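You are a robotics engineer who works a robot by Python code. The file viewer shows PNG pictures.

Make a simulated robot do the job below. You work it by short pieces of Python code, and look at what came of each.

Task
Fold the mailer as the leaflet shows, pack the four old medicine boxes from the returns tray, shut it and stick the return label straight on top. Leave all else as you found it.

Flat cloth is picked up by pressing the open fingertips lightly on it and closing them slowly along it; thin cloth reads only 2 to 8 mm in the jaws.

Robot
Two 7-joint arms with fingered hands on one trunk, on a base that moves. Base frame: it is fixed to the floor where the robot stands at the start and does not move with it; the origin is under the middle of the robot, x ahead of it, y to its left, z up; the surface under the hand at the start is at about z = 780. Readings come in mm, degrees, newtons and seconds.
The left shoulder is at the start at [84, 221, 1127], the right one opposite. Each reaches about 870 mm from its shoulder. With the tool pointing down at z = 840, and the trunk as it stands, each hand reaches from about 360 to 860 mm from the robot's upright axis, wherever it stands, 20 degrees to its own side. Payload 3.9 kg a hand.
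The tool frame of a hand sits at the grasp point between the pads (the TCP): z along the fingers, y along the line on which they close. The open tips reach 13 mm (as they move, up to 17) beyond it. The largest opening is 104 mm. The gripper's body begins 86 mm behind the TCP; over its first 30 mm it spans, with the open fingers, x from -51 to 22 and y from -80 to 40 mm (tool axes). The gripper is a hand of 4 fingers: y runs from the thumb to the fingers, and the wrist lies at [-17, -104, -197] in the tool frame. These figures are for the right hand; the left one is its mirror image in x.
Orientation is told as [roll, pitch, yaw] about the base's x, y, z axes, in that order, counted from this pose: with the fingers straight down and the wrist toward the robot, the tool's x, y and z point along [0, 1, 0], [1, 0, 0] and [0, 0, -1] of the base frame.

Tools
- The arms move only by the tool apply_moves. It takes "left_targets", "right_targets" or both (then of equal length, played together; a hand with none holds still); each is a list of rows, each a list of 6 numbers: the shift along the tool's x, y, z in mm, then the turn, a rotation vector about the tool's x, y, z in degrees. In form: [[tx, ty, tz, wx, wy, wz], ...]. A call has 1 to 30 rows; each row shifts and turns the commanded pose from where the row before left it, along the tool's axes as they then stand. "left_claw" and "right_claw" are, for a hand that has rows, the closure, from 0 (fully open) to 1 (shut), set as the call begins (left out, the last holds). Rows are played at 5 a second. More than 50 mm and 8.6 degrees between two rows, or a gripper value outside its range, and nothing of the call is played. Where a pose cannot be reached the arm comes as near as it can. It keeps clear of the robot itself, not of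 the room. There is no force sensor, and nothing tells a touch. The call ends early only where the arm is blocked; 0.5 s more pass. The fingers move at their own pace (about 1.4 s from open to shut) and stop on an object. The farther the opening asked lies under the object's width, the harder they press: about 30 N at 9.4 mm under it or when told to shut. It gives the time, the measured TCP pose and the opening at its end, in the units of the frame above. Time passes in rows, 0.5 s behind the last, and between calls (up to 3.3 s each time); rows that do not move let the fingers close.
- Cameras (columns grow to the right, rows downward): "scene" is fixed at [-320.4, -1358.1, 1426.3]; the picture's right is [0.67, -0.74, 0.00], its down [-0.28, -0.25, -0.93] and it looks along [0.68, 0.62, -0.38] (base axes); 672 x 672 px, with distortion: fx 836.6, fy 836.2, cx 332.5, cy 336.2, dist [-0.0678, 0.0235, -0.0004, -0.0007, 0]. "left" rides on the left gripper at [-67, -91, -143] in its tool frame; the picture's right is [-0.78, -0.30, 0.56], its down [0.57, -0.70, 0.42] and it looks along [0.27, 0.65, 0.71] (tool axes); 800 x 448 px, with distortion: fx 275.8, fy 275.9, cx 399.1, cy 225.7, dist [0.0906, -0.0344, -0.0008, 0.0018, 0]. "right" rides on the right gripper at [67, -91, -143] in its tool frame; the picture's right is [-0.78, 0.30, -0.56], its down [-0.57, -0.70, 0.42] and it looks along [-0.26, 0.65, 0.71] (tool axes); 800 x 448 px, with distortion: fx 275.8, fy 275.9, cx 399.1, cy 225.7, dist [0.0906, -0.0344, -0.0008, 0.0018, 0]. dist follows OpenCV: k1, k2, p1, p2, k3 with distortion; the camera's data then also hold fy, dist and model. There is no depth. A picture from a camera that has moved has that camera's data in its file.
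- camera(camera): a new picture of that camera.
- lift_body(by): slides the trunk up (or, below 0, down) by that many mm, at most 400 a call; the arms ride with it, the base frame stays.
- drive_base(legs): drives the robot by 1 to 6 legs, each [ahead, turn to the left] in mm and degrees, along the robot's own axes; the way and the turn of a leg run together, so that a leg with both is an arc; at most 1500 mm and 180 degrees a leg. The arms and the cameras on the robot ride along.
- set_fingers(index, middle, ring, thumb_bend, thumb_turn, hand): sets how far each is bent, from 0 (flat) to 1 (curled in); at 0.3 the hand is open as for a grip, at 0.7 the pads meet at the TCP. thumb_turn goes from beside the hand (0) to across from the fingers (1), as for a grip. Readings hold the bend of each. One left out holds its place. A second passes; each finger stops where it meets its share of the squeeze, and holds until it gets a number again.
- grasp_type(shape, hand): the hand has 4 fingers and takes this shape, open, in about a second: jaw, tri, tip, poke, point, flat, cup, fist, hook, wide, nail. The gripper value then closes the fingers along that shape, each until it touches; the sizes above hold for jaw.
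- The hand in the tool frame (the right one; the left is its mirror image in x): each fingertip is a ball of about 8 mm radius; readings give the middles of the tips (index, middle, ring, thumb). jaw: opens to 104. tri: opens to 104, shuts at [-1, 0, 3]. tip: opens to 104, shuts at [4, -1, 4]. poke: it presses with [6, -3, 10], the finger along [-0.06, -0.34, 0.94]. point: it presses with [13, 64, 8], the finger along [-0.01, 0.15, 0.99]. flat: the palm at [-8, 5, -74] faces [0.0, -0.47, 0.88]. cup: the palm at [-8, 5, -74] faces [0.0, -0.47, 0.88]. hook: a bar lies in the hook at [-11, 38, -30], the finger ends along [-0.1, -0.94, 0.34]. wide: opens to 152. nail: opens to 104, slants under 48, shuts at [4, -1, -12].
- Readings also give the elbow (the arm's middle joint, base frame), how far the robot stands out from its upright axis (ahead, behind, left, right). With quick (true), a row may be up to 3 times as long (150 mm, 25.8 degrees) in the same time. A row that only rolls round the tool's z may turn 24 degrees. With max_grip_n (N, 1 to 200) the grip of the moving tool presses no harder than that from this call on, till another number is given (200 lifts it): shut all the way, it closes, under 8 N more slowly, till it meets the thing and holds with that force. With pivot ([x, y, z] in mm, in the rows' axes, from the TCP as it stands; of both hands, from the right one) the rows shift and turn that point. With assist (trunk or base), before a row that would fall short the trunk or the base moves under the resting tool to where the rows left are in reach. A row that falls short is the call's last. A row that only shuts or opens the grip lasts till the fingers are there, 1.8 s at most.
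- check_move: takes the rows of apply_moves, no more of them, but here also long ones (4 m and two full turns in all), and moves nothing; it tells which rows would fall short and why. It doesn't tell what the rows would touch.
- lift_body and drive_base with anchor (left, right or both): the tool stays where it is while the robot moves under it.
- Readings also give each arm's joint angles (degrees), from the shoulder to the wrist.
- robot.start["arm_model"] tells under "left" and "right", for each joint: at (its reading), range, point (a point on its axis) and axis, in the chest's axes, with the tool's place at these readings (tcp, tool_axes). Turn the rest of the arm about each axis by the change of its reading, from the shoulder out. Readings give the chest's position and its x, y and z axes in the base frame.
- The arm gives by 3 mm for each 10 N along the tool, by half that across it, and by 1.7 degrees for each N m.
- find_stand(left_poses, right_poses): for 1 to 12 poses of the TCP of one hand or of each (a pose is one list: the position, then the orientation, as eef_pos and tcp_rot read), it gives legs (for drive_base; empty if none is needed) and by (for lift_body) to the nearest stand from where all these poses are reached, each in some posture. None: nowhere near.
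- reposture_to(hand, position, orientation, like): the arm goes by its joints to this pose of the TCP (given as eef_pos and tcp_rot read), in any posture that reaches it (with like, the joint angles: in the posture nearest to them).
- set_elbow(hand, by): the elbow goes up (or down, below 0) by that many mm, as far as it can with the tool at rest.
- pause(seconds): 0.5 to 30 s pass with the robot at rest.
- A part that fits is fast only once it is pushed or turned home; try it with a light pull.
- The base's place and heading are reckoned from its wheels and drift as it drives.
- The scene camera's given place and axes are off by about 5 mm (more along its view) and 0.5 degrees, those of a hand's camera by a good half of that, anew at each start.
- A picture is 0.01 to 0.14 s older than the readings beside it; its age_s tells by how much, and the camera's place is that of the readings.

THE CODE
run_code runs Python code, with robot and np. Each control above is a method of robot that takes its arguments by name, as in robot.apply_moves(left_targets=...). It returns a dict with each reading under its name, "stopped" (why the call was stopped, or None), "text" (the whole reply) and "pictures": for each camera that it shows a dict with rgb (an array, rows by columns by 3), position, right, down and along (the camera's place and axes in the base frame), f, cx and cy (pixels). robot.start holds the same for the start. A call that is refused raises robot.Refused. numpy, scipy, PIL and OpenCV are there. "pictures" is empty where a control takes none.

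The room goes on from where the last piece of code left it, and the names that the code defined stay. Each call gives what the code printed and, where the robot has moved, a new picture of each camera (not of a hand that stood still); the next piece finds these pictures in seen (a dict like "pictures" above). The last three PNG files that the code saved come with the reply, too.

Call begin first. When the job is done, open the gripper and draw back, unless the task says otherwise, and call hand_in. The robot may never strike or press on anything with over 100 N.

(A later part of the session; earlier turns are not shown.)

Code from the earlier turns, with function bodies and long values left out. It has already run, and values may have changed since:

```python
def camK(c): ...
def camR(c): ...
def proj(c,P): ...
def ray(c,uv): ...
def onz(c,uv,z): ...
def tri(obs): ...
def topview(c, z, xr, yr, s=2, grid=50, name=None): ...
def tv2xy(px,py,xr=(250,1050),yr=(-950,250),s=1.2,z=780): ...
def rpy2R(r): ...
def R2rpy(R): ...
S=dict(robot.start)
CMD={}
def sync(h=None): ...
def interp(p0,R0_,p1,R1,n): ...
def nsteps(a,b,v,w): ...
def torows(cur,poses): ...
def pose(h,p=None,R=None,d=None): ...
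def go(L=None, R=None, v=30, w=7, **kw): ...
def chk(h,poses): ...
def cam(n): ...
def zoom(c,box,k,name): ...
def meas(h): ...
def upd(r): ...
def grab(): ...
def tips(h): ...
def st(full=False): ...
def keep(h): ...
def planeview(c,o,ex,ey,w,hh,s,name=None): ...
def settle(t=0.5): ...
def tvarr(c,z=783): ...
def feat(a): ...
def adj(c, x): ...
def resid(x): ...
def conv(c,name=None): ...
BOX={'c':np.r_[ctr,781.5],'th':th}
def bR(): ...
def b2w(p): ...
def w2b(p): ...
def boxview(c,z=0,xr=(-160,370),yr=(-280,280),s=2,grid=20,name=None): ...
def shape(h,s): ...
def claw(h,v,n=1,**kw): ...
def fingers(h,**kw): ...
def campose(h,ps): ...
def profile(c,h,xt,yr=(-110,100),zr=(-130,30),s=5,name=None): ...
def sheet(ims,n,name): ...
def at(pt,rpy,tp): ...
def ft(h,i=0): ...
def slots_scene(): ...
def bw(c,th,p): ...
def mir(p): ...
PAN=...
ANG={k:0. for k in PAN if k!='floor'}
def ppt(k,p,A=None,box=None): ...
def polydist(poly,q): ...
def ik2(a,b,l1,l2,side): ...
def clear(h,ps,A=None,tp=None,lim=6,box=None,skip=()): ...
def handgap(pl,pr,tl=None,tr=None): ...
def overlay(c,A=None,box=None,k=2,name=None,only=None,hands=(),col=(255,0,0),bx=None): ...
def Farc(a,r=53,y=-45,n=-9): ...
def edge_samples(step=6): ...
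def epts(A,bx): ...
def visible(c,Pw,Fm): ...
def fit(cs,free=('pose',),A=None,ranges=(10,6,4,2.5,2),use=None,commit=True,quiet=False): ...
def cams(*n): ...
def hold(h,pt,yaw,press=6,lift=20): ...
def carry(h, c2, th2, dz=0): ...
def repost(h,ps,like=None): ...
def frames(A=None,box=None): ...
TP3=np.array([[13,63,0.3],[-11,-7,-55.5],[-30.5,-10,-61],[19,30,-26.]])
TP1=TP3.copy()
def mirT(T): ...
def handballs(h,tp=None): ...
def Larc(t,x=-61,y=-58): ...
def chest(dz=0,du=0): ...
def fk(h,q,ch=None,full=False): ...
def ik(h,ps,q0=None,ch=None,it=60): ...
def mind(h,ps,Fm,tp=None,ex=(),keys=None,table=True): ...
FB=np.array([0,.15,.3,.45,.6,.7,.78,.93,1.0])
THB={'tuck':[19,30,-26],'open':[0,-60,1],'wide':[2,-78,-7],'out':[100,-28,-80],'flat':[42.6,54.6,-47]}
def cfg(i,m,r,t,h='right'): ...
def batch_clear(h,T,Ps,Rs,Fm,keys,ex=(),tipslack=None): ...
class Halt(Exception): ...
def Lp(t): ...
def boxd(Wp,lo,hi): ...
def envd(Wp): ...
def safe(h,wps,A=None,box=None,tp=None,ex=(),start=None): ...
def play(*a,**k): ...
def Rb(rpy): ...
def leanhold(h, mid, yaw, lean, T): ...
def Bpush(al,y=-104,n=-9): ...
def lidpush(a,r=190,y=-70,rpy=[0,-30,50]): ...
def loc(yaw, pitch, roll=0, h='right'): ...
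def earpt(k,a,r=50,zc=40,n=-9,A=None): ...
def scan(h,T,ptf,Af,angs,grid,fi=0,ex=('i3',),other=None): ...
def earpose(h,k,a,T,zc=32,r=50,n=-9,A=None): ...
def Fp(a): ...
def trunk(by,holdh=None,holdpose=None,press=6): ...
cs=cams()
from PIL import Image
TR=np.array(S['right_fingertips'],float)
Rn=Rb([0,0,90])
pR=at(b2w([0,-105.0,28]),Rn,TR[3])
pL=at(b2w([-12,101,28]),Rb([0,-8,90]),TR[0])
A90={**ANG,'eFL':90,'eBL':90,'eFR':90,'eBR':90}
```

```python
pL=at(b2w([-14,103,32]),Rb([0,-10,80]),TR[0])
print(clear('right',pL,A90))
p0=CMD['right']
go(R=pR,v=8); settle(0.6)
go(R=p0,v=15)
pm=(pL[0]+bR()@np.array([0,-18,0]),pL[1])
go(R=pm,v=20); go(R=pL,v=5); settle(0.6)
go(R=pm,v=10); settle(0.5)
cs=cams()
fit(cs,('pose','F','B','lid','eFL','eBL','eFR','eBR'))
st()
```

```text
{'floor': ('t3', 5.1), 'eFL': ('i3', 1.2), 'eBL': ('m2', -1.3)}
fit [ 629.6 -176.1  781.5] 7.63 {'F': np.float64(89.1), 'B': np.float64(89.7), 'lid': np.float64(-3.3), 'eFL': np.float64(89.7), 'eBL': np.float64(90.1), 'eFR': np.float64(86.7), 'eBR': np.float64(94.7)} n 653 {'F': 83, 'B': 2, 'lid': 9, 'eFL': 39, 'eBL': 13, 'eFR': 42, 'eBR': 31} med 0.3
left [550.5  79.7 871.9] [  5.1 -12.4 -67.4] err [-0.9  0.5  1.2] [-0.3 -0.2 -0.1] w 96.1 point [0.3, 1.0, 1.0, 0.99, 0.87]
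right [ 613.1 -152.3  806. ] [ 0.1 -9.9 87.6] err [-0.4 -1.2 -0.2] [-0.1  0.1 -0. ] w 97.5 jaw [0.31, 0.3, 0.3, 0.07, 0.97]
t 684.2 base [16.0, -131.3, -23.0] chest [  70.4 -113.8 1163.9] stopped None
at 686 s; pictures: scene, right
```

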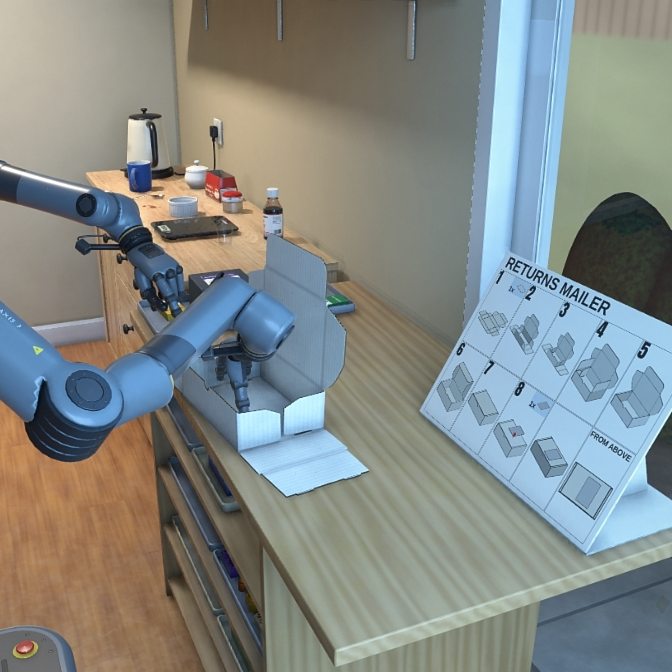

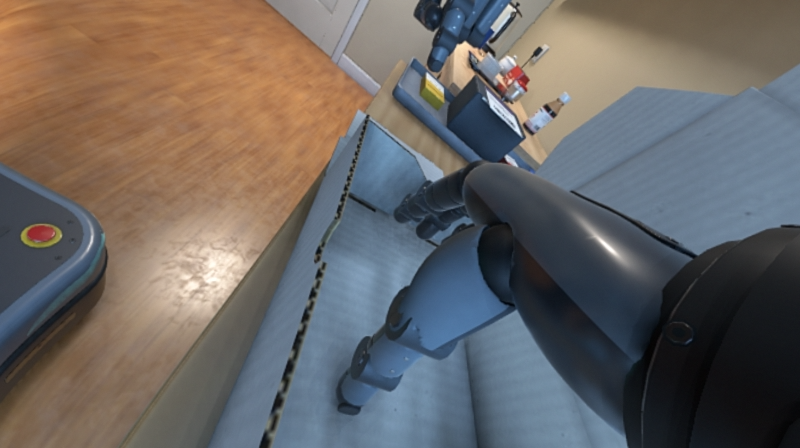

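```python
for yaw in [85,90,95]:
  for lean in [0,4,8,12]:
    ps=leanhold('right',(-64.5,0),yaw,lean,TR); ps=(ps[0]+[0,0,4],ps[1])
    print(yaw,lean,clear('right',ps,lim=12),[w2b(ps[0]+ps[1]@TR[i]).round(0).tolist() for i in (0,3)])
```

```text
85 0 {'floor': ('m3', 4.2), 'F': ('t1', -2.0), 'table': ('m3', 5.7)} [[-65.0, 60.0, 13.0], [-64.0, -60.0, 14.0]]
85 4 {'floor': ('m3', 2.6), 'F': ('i2', 0.7), 'table': ('m3', 4.1)} [[-65.0, 60.0, 13.0], [-64.0, -60.0, 14.0]]
85 8 {'floor': ('r3', 0.6), 'F': ('i3', 0.7), 'table': ('r3', 2.1)} [[-65.0, 60.0, 13.0], [-64.0, -60.0, 14.0]]
85 12 {'floor': ('r3', -2.7), 'F': ('i3', 0.6), 'table': ('r3', -1.2)} [[-65.0, 60.0, 13.0], [-64.0, -60.0, 14.0]]
90 0 {'floor': ('m3', 4.2), 'F': ('i1', -5.2), 'table': ('m3', 5.7)} [[-70.0, 59.0, 13.0], [-59.0, -59.0, 14.0]]
90 4 {'floor': ('m3', 2.6), 'F': ('i3', -4.3), 'table': ('m3', 4.1)} [[-70.0, 59.0, 13.0], [-59.0, -59.0, 14.0]]
90 8 {'floor': ('r3', 0.6), 'F': ('i3', -4.5), 'table': ('r3', 2.1)} [[-70.0, 59.0, 13.0], [-59.0, -59.0, 14.0]]
90 12 {'floor': ('r3', -2.7), 'F': ('i3', -4.6), 'table': ('r3', -1.2)} [[-70.0, 59.0, 13.0], [-59.0, -59.0, 14.0]]
95 0 {'floor': ('m3', 4.2), 'F': ('i2', -9.6), 'table': ('m3', 5.7)} [[-75.0, 59.0, 13.0], [-54.0, -59.0, 14.0]]
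95 4 {'floor': ('m3', 2.6), 'F': ('i3', -9.1), 'table': ('m3', 4.1)} [[-75.0, 59.0, 13.0], [-54.0, -59.0, 14.0]]
95 8 {'floor': ('r3', 0.6), 'F': ('i3', -8.8), 'table': ('r3', 2.1)} [[-76.0, 58.0, 13.0], [-53.0, -58.0, 14.0]]
95 12 {'floor': ('r3', -2.7), 'F': ('i3', -8.5), 'table': ('r3', -1.2)} [[-76.0, 58.0, 13.0], [-53.0, -58.0, 14.0]]
at 686 s; pictures: none, as the robot has not moved
```

```python
ps=leanhold('right',(-60,0),85,5,TR); ps=(ps[0]+[0,0,7],ps[1])
pe=(ps[0]+bR()@np.array([-53,0,0]),ps[1])
print(safe('right',[ps])); print(chk('right',[ps,pe]))
go(R=ps,v=15); go(R=pe,v=6); settle(0.5)
go(R=(pe[0]+bR()@np.array([12,0,0]),pe[1]),v=8)
BOX['c']=BOX['c']+bR()@np.array([-48,0,0])
cs=cams()
fit(cs,('pose','F','B','lid','eFL','eBL','eFR','eBR'))
overlay(cs[0],box=(100,200,510,520),k=3,name='a.png')
st()
```

```text
((5.2, 'floor', 'm3', 0), (258.3, 'tray', 'm2', 0))
every row is in reach
right fingertips at the last pose, as now bent (base frame): [[411.0, -328.0, 797.0], [433.0, -335.0, 794.0], [455.0, -343.0, 794.0], [378.0, -442.0, 798.0]]
fit [ 581.6 -182.6  781.5] 7.67 {'F': np.float64(87.0), 'B': np.float64(88.3), 'lid': np.float64(-1.6), 'eFL': np.float64(87.9), 'eBL': np.float64(89.3), 'eFR': np.float64(87.5), 'eBR': np.float64(94.5)} n 642 {'F': 88, 'B': 2, 'lid': 8, 'eFL': 35, 'eBL': 31, 'eFR': 34, 'eBR': 34} med 0.38
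left [551.   79.5 871.3] [  5.1 -12.4 -67.4] err [-0.4  0.3  0.6] [-0.3 -0.2 -0.1] w 96.1 point [0.3, 1.0, 1.0, 0.99, 0.87]
right [ 536.3 -189.7  798.8] [ 5.2  0.1 92.6] err [ 0.7 -1.3 -0.7] [ 0.   0.1 -0.1] w 97.5 jaw [0.31, 0.3, 0.3, 0.17, 0.98]
t 695.4 base [16.0, -131.3, -23.0] chest [  68.5 -113.2 1163. ] stopped None
at 697 s; pictures: scene, right, a.png
```

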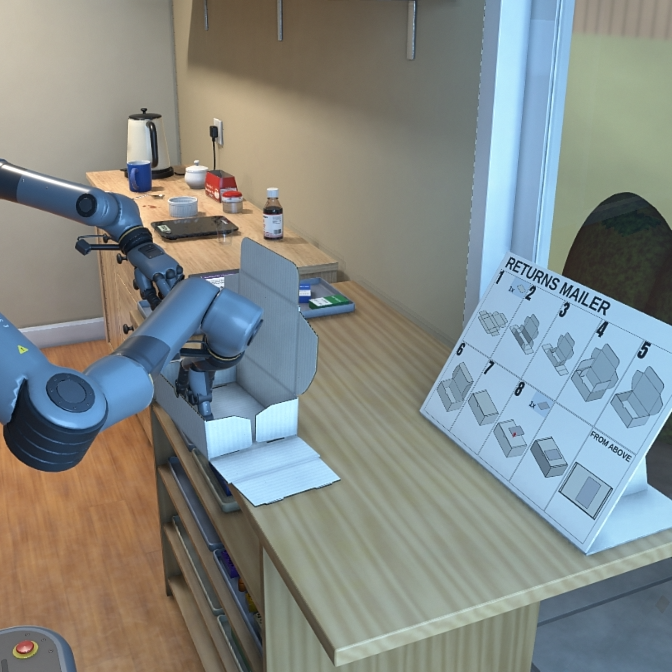

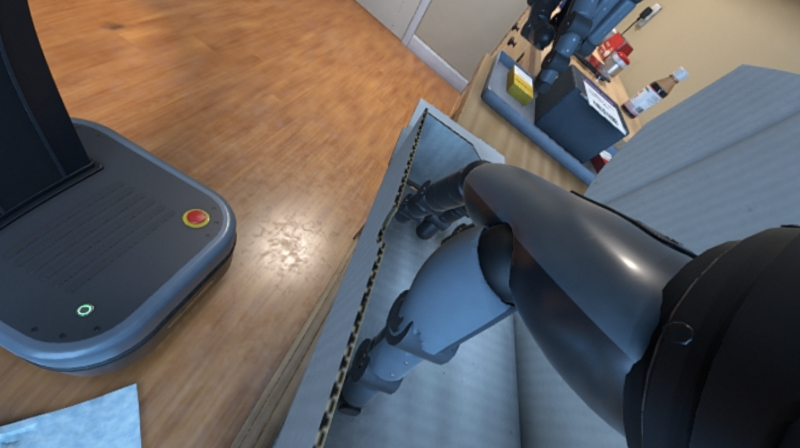

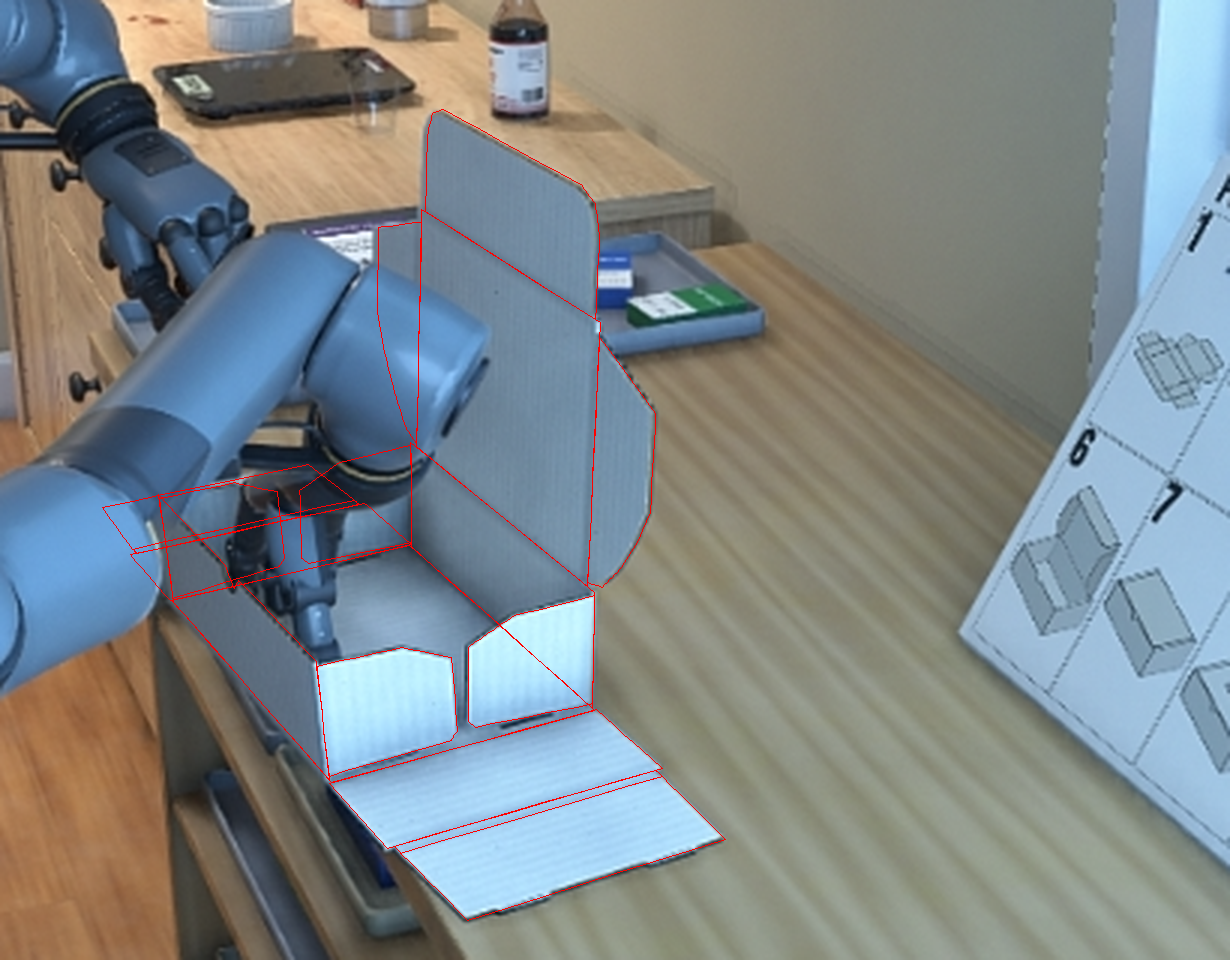

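```python
TL1=mirT(TP1); print(TL1)
def wallpt(k,b,r=55,x=-52,n=-9,A=None):
    sg=1 if k=='SL' else -1
    return ppt(k,[x,sg*(115.5+r),n],{**(A or ANG),k:b})
for yaw in [0,15,30]:
  for pitch in [-25,-35,-45,-55]:
    out=[]
    for b in [-8,0,30,60,88]:
        ps=at(wallpt('SL',b),loc(yaw,pitch,0,'left'),TL1[0]); Fm=frames({**ANG,'SL':max(b,0)})
        out.append(mind('left',ps,Fm,TL1)[0])
    ps0=at(wallpt('SL',-8),loc(yaw,pitch,0,'left'),TL1[0]); ps1=at(wallpt('SL',88),loc(yaw,pitch,0,'left'),TL1[0])
    print(yaw,pitch,out,[np.round(x,0) if hasattr(x,'__len__') else round(x,1) for x in ik('left',ps0)],[np.round(x,0) if hasattr(x,'__len__') else round(x,1) for x in ik('left',ps1)])
```

```text
[[-15.   85.  -14. ]
 [ 11.   -7.  -55.5]
 [ 30.5 -10.  -61. ]
 [-19.   30.  -26. ]]
0 -25 [-6.0, -9.5, -10.2, -5.6, -0.3] [array([ -54.,  -12.,  -28.,  109., -100.,  -13.,   82.]), 0.0] [array([-41.,   4., -48., 118., -76., -43.,  65.]), 0.1]
0 -35 [-1.1, -8.5, -6.8, -3.7, -0.2] [array([ -59.,  -21.,  -27.,  121.,   77.,    0., -105.]), 1.5] [array([ -46.,   -0.,  -39.,  111., -105.,  -29.,   92.]), 0.2]
0 -45 [3.2, -4.3, -3.2, -1.6, -0.1] [array([-52., -21., -29., 103.,   6.,  22., -34.]), 0.0] [array([-60., -20., -42., 117.,  26.,  16., -61.]), 0.1]
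0 -55 [7.1, -0.5, -0.1, 0.0, 0.0] [array([-44., -21., -23.,  90.,  -2.,  38., -24.]), 0.1] [array([-53., -20., -37., 104.,   7.,  30., -40.]), 0.1]
15 -25 [-7.0, -9.5, -7.9, -0.8, 0.2] [array([-48.,  -1., -31., 117., -38., -13.,  22.]), 0.5] [array([-42.,   9., -42., 125., -52., -31.,  40.]), 0.1]
15 -35 [-1.8, -8.5, -3.8, 0.2, 0.2] [array([-50.,  -8., -27., 111., -22.,   3.,   2.]), 0.0] [array([-56., -12., -36., 118., -46.,  -3.,  17.]), 0.0]
15 -45 [3.2, -4.3, -0.4, 0.2, 0.2] [array([-45.,  -5., -27., 105.,  -4.,  17., -13.]), 0.0] [array([-54., -13., -34., 113., -25.,  11.,  -4.]), 0.0]
15 -55 [7.1, -0.5, 0.2, 0.2, 0.2] [array([-37.,   3., -29.,  97.,  12.,  31., -23.]), 0.4] [array([-46.,  -8., -33., 107.,  -6.,  23., -17.]), 0.0]
30 -25 [-7.7, -9.5, -5.0, 0.2, 0.2] [array([-38.,  21., -30., 122.,  -7., -17.,   8.]), 0.1] [array([-34.,  24., -38., 132., -20., -30.,  21.]), 0.5]
30 -35 [-2.8, -8.5, -1.1, 0.2, 0.2] [array([-38.,  18., -29., 116.,   6.,  -3.,  -7.]), 0.3] [array([-40.,  14., -34., 126., -12., -13.,   4.]), 0.5]
30 -45 [2.5, -4.4, 0.2, 0.2, 0.2] [array([-34.,  22., -32., 110.,  22.,  13., -19.]), 0.1] [array([-40.,  13., -33., 120.,   2.,   2., -10.]), 0.0]
30 -55 [7.1, -0.5, 0.2, 0.2, 0.2] [array([-23.,  31., -42., 102.,  40.,  33., -29.]), 0.1] [array([-34.,  18., -35., 113.,  19.,  17., -22.]), 0.0]
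at 697 s; pictures: none, as the robot has not moved
```

```python
for lean in [0,-5,-10]:
    hp=leanhold('right',(-8,22),82,lean,TR)
    print(lean,clear('right',hp,{**ANG,'SL':90},lim=25),[w2b(hp[0]+hp[1]@TR[i]).round(0).tolist() for i in range(4)])
hp=leanhold('right',(-8,22),82,-6,TR)
print(safe('right',[(hp[0]+[0,0,12],hp[1])]), chk('right',[(hp[0]+[0,0,12],hp[1]),hp]))
R1=loc(25,-48,0,'left')
pu=at(wallpt('SL',-10),R1,TL1[0]); pre=(pu[0]+np.array([-60,10,0]),R1); pre2=(pre[0]+np.array([0,0,90]),R1)
print(pu[0],R2rpy(R1), wallpt('SL',-10))
print(safe('left',[pre2,pre,pu],tp=TL1))
print(chk('left',[pre2,pre,pu]+[at(wallpt('SL',b),R1,TL1[0]) for b in (0,30,60,88)]))
print([handgap(at(wallpt('SL',b),R1,TL1[0]),hp,TL1,TR) for b in (0,60,88)])
```

```text
0 {'floor': ('m3', 0.2), 'B': ('r2', 24.1), 'eBL': ('m2', 17.8), 'SL': ('m2', 19.6), 'PL': ('m1', 24.8), 'table': ('m3', 1.7)} [[-5.0, 81.0, 9.0], [17.0, 80.0, 8.0], [42.0, 76.0, 11.0], [-11.0, -37.0, 10.0]]
-5 {'floor': ('i3', 1.0), 'B': ('r3', 24.5), 'eBL': ('m2', 17.8), 'SL': ('m2', 19.6), 'PL': ('m1', 23.8), 'table': ('i3', 2.5)} [[-5.0, 81.0, 9.0], [17.0, 80.0, 10.0], [42.0, 76.0, 15.0], [-11.0, -37.0, 10.0]]
-10 {'floor': ('i3', 1.0), 'eFL': ('m1', 24.6), 'eBL': ('m2', 17.8), 'SL': ('m1', 19.6), 'PL': ('m1', 23.0), 'table': ('i3', 2.5)} [[-5.0, 81.0, 9.0], [17.0, 80.0, 12.0], [41.0, 76.0, 19.0], [-11.0, -37.0, 10.0]]
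((6.5, 'floor', 'm3', 0), (261.2, 'tray', 'm2', 0)) every row is in reach
right fingertips at the last pose, as now bent (base frame): [[475.0, -324.0, 790.0], [496.0, -332.0, 791.0], [518.0, -342.0, 796.0], [437.0, -437.0, 791.0]]
[467.7   5.2 689.8] [ -0.  -48.  -17.3] [507.6 -23.  762.3]
((6.1, 'SL', 'i2', 2), (101.8, 'tray', 'r2', 0))
every row is in reach
left fingertips at the last pose, as now bent (base frame): [[440.0, -262.0, 810.0], [390.0, -186.0, 797.0], [399.0, -169.0, 798.0], [406.0, -239.0, 804.0]]
[(86.4, 'i3', 'i3'), (71.8, 'i3', 'i2'), (53.6, 'i3', 'i1')]
at 700 s; pictures: scene
```

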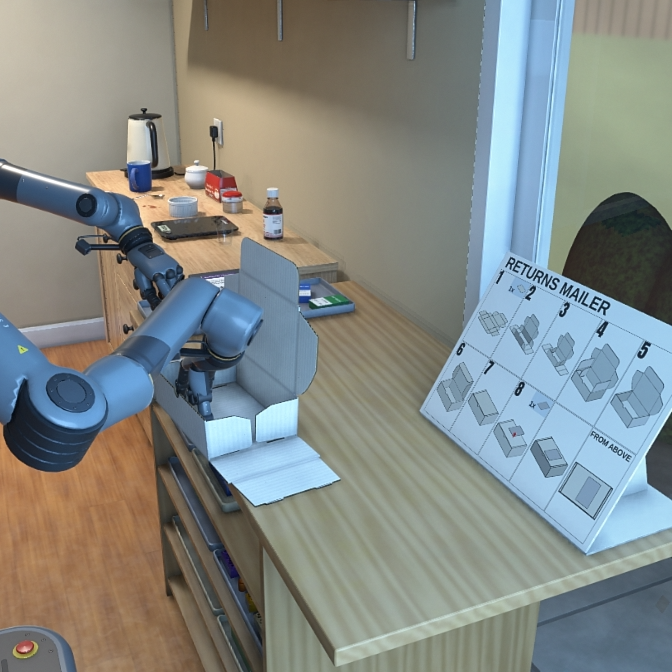

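```python
go(R=(hp[0]+[0,0,12],hp[1]),v=15); go(R=(hp[0]+[0,0,-6],hp[1]),v=5)
fingers('left',index=0.1); 
go(L=pre2,v=25,w=6); settle(0.5)
TL=np.array(S['left_fingertips'],float); print(TL)
go(L=pre,v=20); settle(0.5)
st(True); cs=cams()
fit(cs,('pose','F','SL'))
overlay(cs[1],k=2,name='a.png',hands=('left',))
```

```text
[[-14.5  84.2 -13.2]
 [ 11.5  -6.8 -55.6]
 [ 30.2  -8.9 -60.4]
 [-17.9  30.2 -26.5]]
left [409.   15.5 690.1] [  0.3 -48.1 -17.7] err [1.2 0.3 0.3] [ 0.2 -0.2 -0.2] w 41.6 fingers [0.09, 1.0, 1.0, 0.99, 0.87]
   joints [-43.9, 19.4, -32.2, 108.6, 14.3, 24.7, -17.3] elbow [-65.5 167.7 947.7] 
   tips [[448.8, -12.5, 761.5], [368.6, 40.1, 722.2], [369.4, 59.5, 723.9], [404.0, -1.9, 730.2]]
right [ 576.5 -161.5  793. ] [-6.3 -1.2 89.6] err [-0.1 -0.3  5.3] [ 0.3 -0.5 -0. ] w 93.7 jaw [0.3, 0.3, 0.3, 0.37, 0.98]
   joints [30.3, 44.2, -44.5, 109.5, 71.2, -61.6, -40.2] elbow [ 309.4 -507.1  987.4] 
   tips [[565.6, -103.3, 789.1], [588.4, -102.0, 792.0], [612.5, -101.9, 797.6], [576.1, -219.3, 791.1]]
t 714.9 base [16.0, -131.3, -23.0] chest [  67.  -115.5 1163.1] stopped None
fit [ 580.8 -181.6  781.5] 7.78 {'F': np.float64(88.5), 'SL': np.float64(-0.9)} n 538 {'F': 60, 'SL': 20} med 0.3
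at 717 s; pictures: scene, right, left, a.png
```

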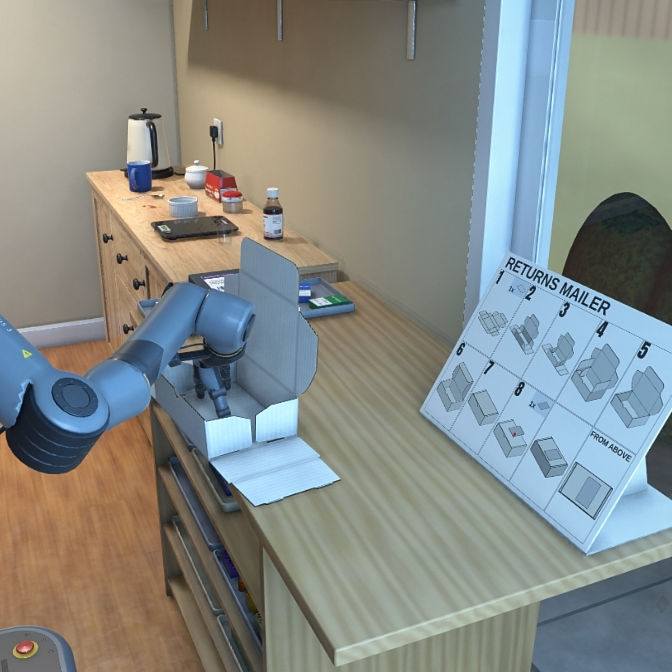

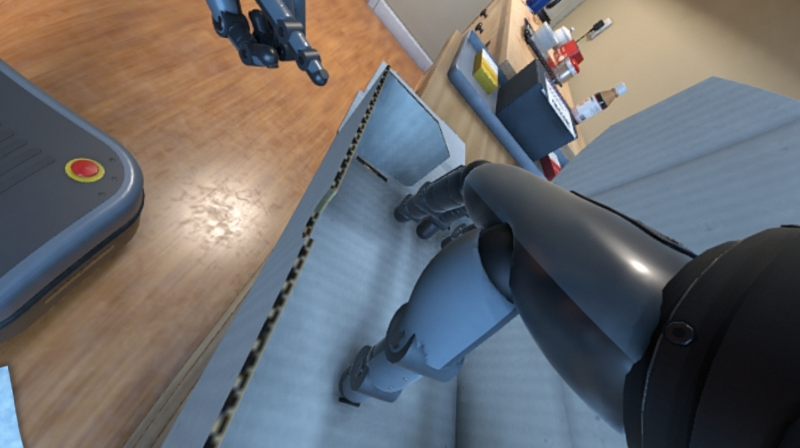

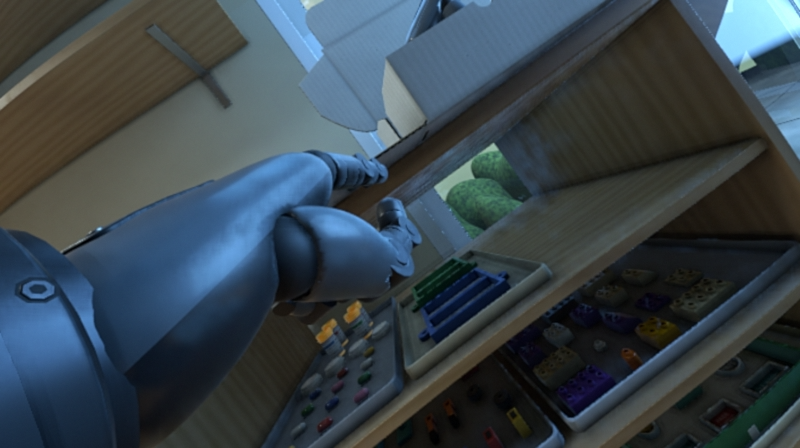

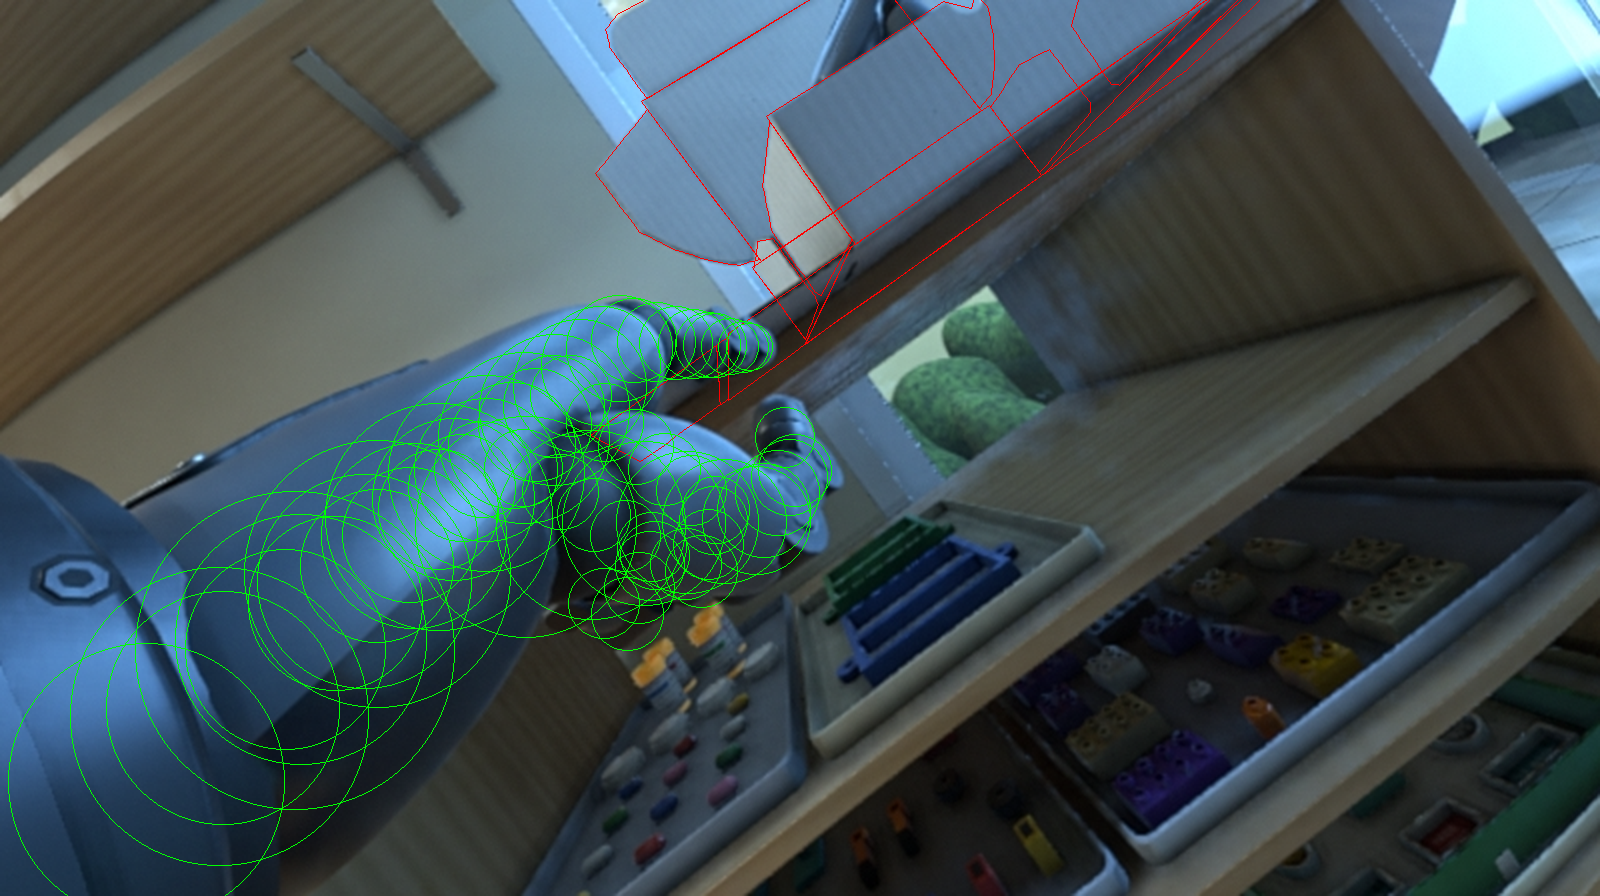

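```python
ANG['SL']=0.
pu=at(wallpt('SL',-10),R1,TL[0])
go(L=pu,v=15)
go(L=[at(wallpt('SL',b,r=55),R1,TL[0]) for b in range(0,81,10)],v=8); settle(0.5)
cs=cams(); ANG['SL']=80.
fit(cs,('pose','F','SL','PL','eFL'))
overlay(cs[1],k=2,name='a.png'); overlay(cs[2],k=2,name='b.png'); st()
```

```text
fit [ 580.8 -181.2  781.5] 7.79 {'F': np.float64(88.4), 'SL': np.float64(80.5), 'PL': np.float64(-0.6), 'eFL': np.float64(92.1)} n 536 {'F': 72, 'SL': 25, 'PL': 0, 'eFL': 35} med 0.3
left [471.1 -26.9 764.9] [ -0.1 -48.2 -17.3] err [0.  1.4 3. ] [-0.1 -0.2 -0. ] w 44.7 fingers [0.05, 1.0, 1.0, 0.99, 0.87]
right [ 577.4 -161.2  793.1] [-6.2 -1.2 89.7] err [ 0.8 -0.1  5.4] [ 0.3 -0.4  0.1] w 93.0 jaw [0.3, 0.3, 0.3, 0.38, 0.98]
t 726.2 base [16.0, -131.4, -23.0] chest [  67.3 -115.  1163.1] stopped None
at 728 s; pictures: scene, left, a.png, b.png
```

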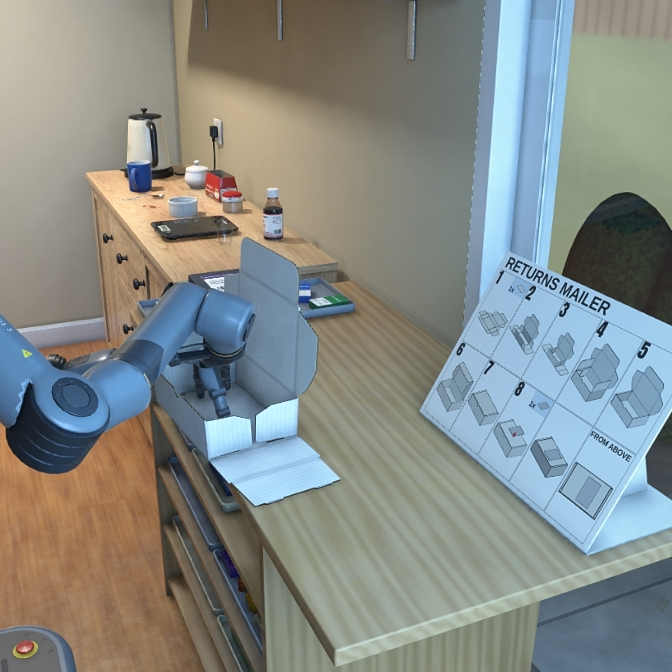

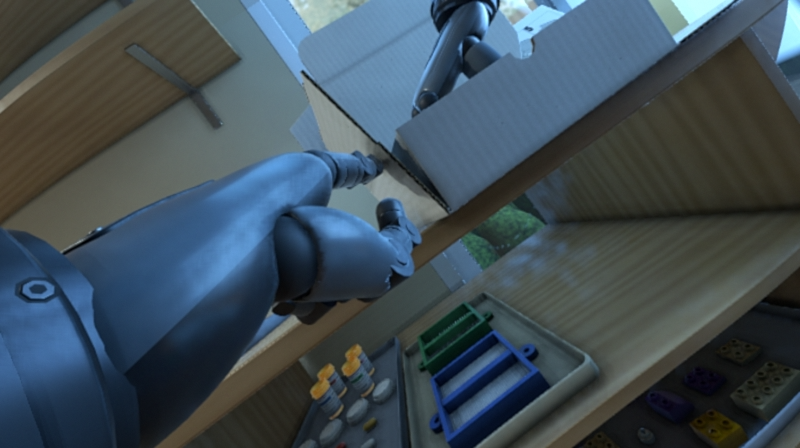

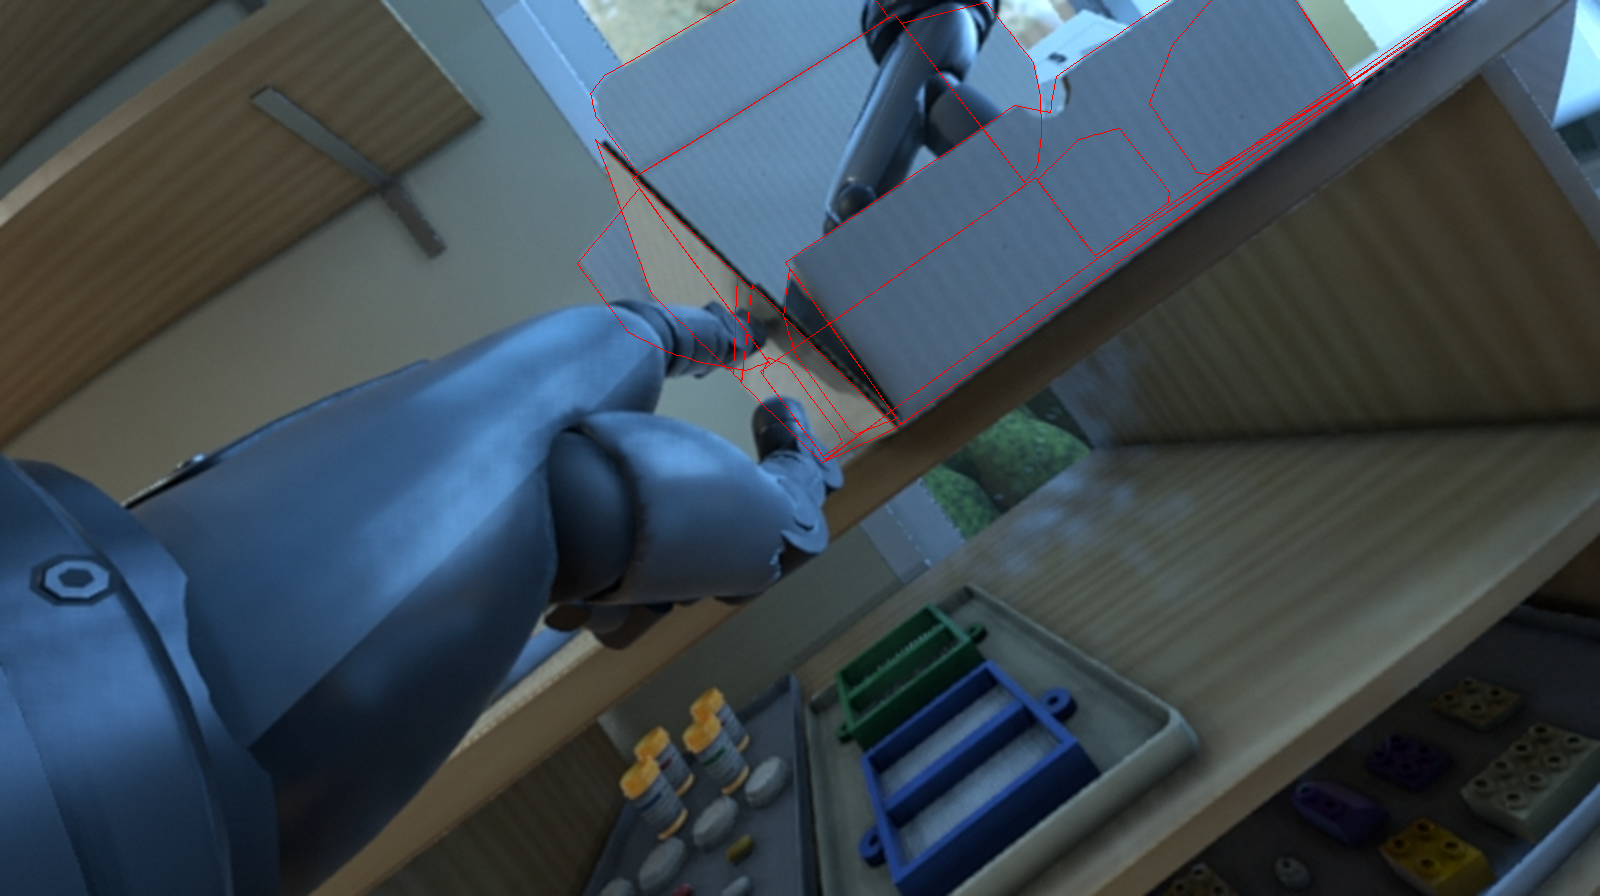

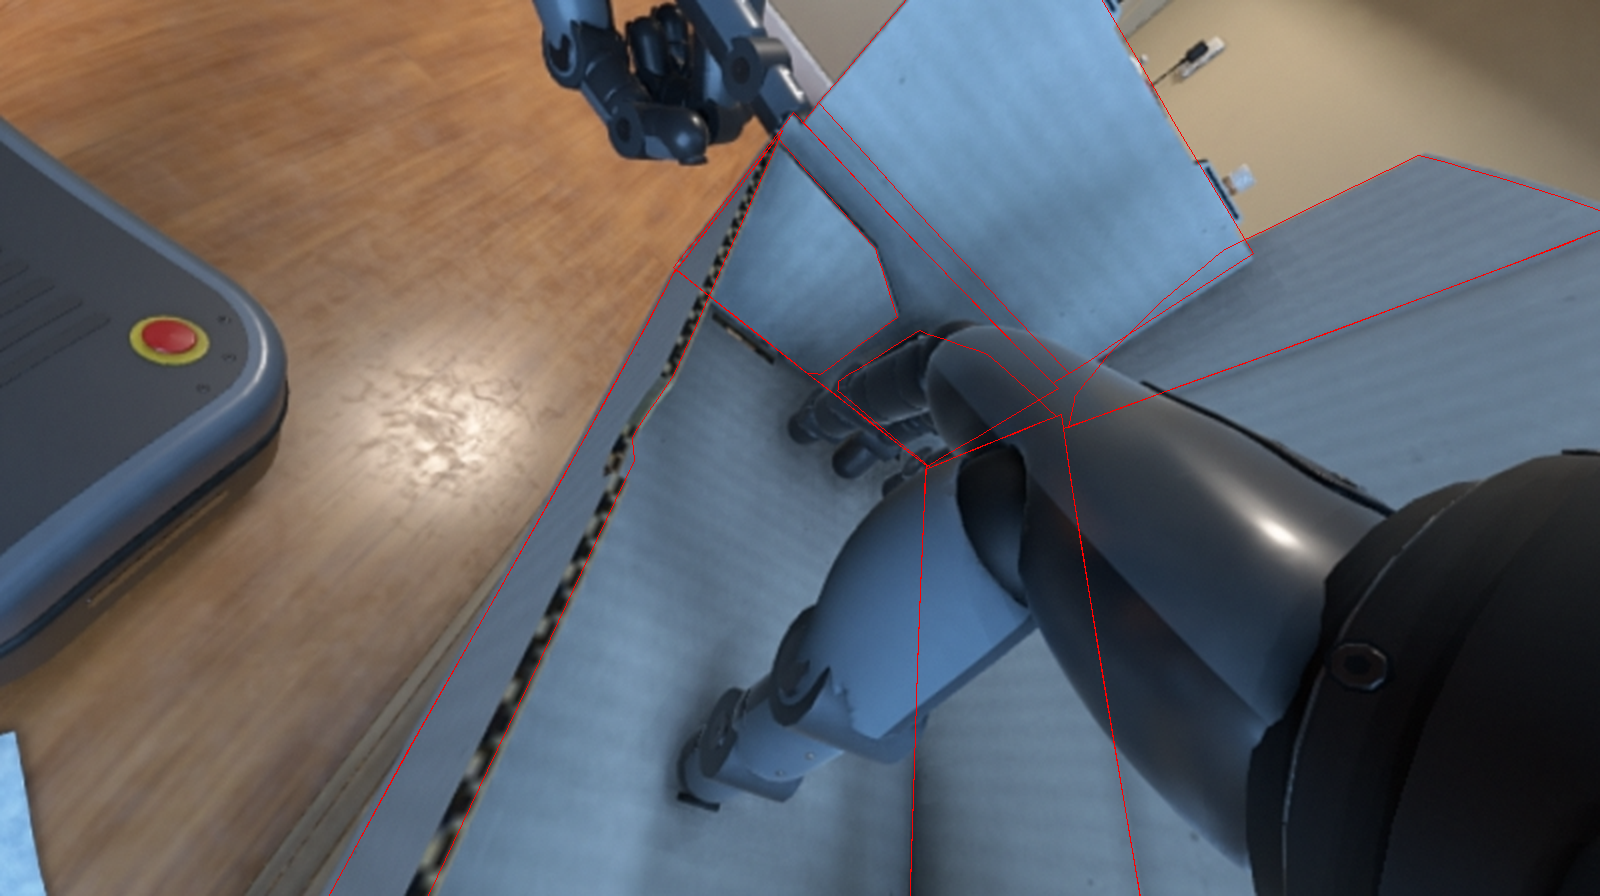

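```python
go(L=[at(wallpt('SL',b,r=55),R1,TL[0]) for b in (85,91)],v=5); settle(3)
cs=cams(); ANG['SL']=89.; ANG['PL']=0.
fit(cs,('pose','F','SL','eFL')); st()
settle(2)
go(L=[at(wallpt('SL',b,r=55),R1,TL[0]) for b in (80,70,60,50,40)],v=8); settle(0.5)
cs=cams()
best=None
for a in (50,58,66):
    fit(cs,('pose','F','SL','eFL'),A={**ANG,'SL':a},commit=False)
overlay(cs[2],A={**ANG,'SL':58},k=2,name='b.png'); st()
```

```text
fit [ 580.7 -181.2  781.5] 7.85 {'F': np.float64(88.5), 'SL': np.float64(88.9), 'eFL': np.float64(93.2)} n 544 {'F': 75, 'SL': 28, 'eFL': 34} med 0.27
left [472.5 -36.6 766. ] [ -0.  -48.1 -17.3] err [0.1 1.6 1.6] [-0.  -0.1  0. ] w 44.8 fingers [0.05, 1.0, 1.0, 0.99, 0.87]
right [ 577.4 -161.2  793.1] [-6.2 -1.2 89.7] err [ 0.8 -0.1  5.4] [ 0.3 -0.4  0.1] w 92.9 jaw [0.3, 0.3, 0.3, 0.38, 0.98]
t 734.9 base [16.0, -131.4, -23.0] chest [  67.4 -114.9 1163. ] stopped None
fit [ 581.2 -182.5  781.5] 7.68 {'F': np.float64(88.7), 'SL': np.float64(48.8), 'eFL': np.float64(93.0)} n 597 {'F': 62, 'SL': 29, 'eFL': 43} med 0.41
fit [ 581.1 -181.9  781.5] 7.66 {'F': np.float64(88.7), 'SL': np.float64(53.5), 'eFL': np.float64(93.9)} n 558 {'F': 62, 'SL': 21, 'eFL': 41} med 0.41
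fit [ 580.9 -182.   781.5] 7.78 {'F': np.float64(89.0), 'SL': np.float64(67.1), 'eFL': np.float64(94.0)} n 555 {'F': 63, 'SL': 15, 'eFL': 40} med 0.43
left [466.7   4.6 741. ] [ -1.2 -48.7 -16.3] err [-0.1  3.4  3.2] [-1.  -0.4  0.1] w 48.4 fingers [0.0, 1.0, 1.0, 0.99, 0.87]
right [ 577.2 -161.4  793.4] [-6.4 -1.4 89.7] err [ 0.6 -0.2  5.7] [ 0.5 -0.6  0.1] w 93.2 jaw [0.3, 0.3, 0.3, 0.38, 0.98]
t 743.9 base [16.0, -131.4, -23.0] chest [  67.7 -113.7 1163.7] stopped None
at 746 s; pictures: scene, left, b.png
```

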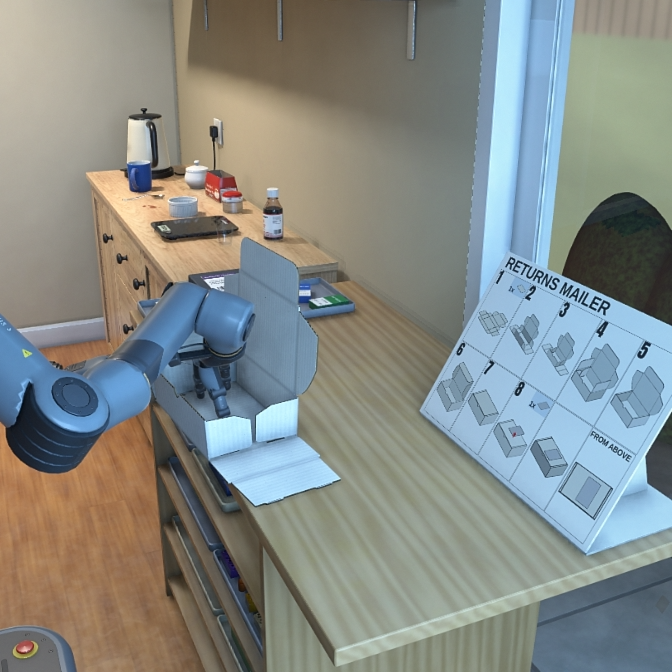

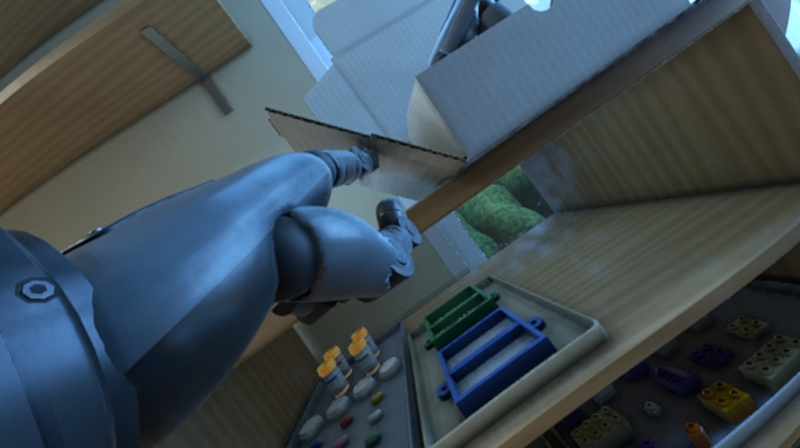

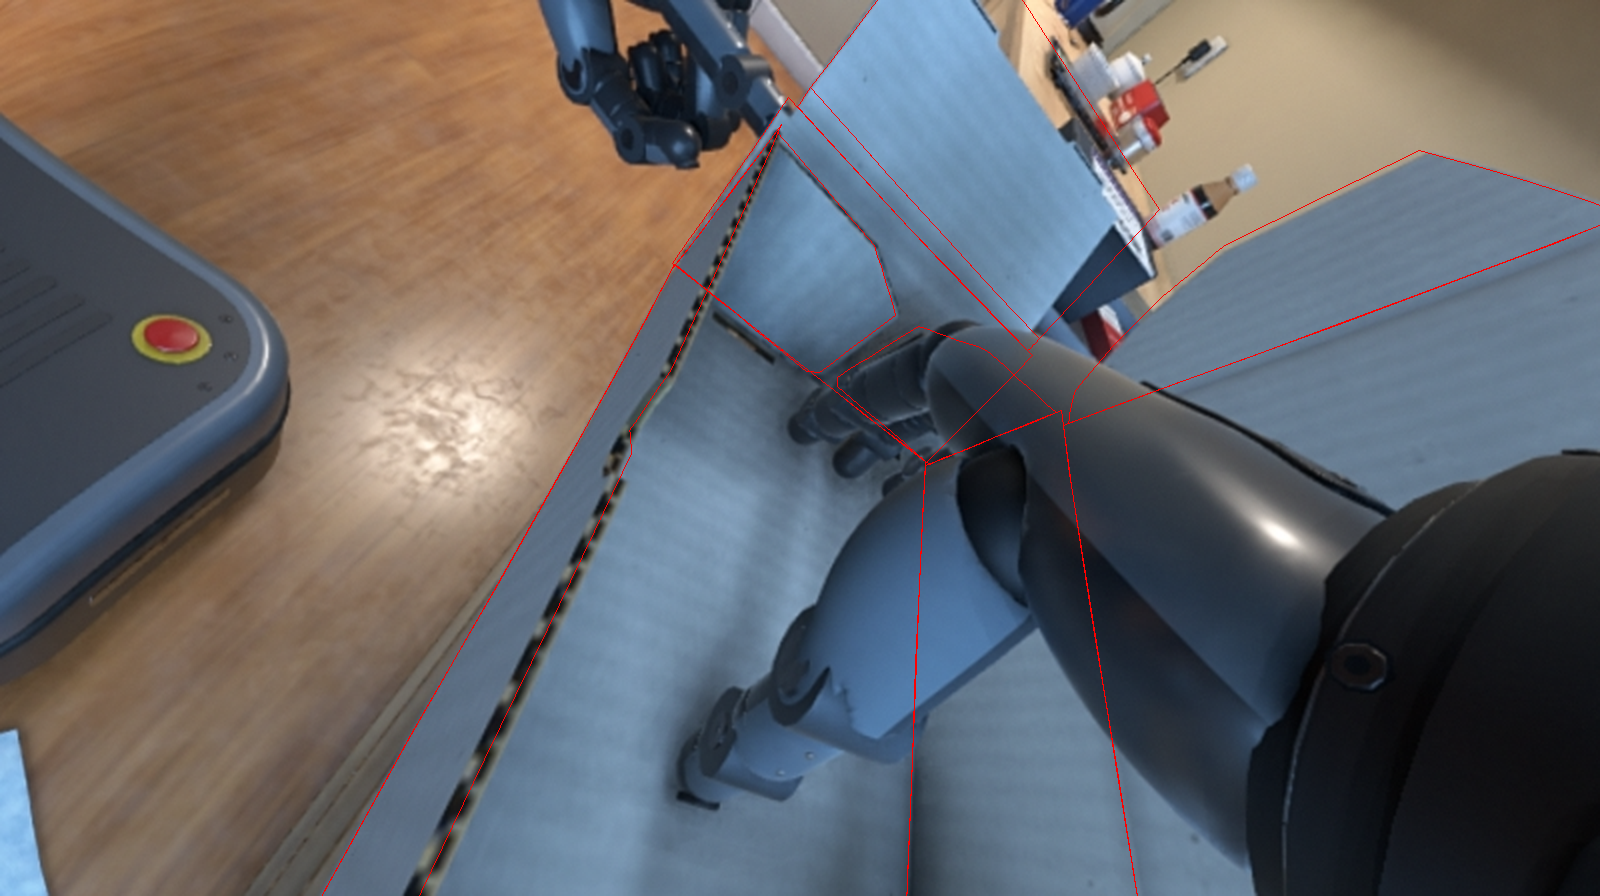

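```python
a,b=fit(cs,('pose','F','SL','eFL'),A={**ANG,'SL':44},commit=False)
zoom(cs[1],(250,90,480,230),6,'a.png'); zoom(cs[2],(340,10,470,100),10,'b.png')
print(S['left_fingertips'], tips('left'))
R_,t_=frames(a,b)['SL']; print((ft('left',0)-t_)@R_)
```

```text
fit [ 581.2 -182.4  781.5] 7.68 {'F': np.float64(88.7), 'SL': np.float64(48.8), 'eFL': np.float64(93.1)} n 596 {'F': 62, 'SL': 29, 'eFL': 42} med 0.4
[[-15.8, 93.1, -20.6], [11.5, -6.8, -55.6], [30.2, -8.9, -60.4], [-17.9, 30.2, -26.5]] [[506.2 -23.  824.8]
 [426.   29.7 772.4]
 [426.8  49.1 773.8]
 [461.6 -12.  781.4]]
[-554.8 -330.8 -706.6]
at 746 s; pictures: a.png, b.png
```

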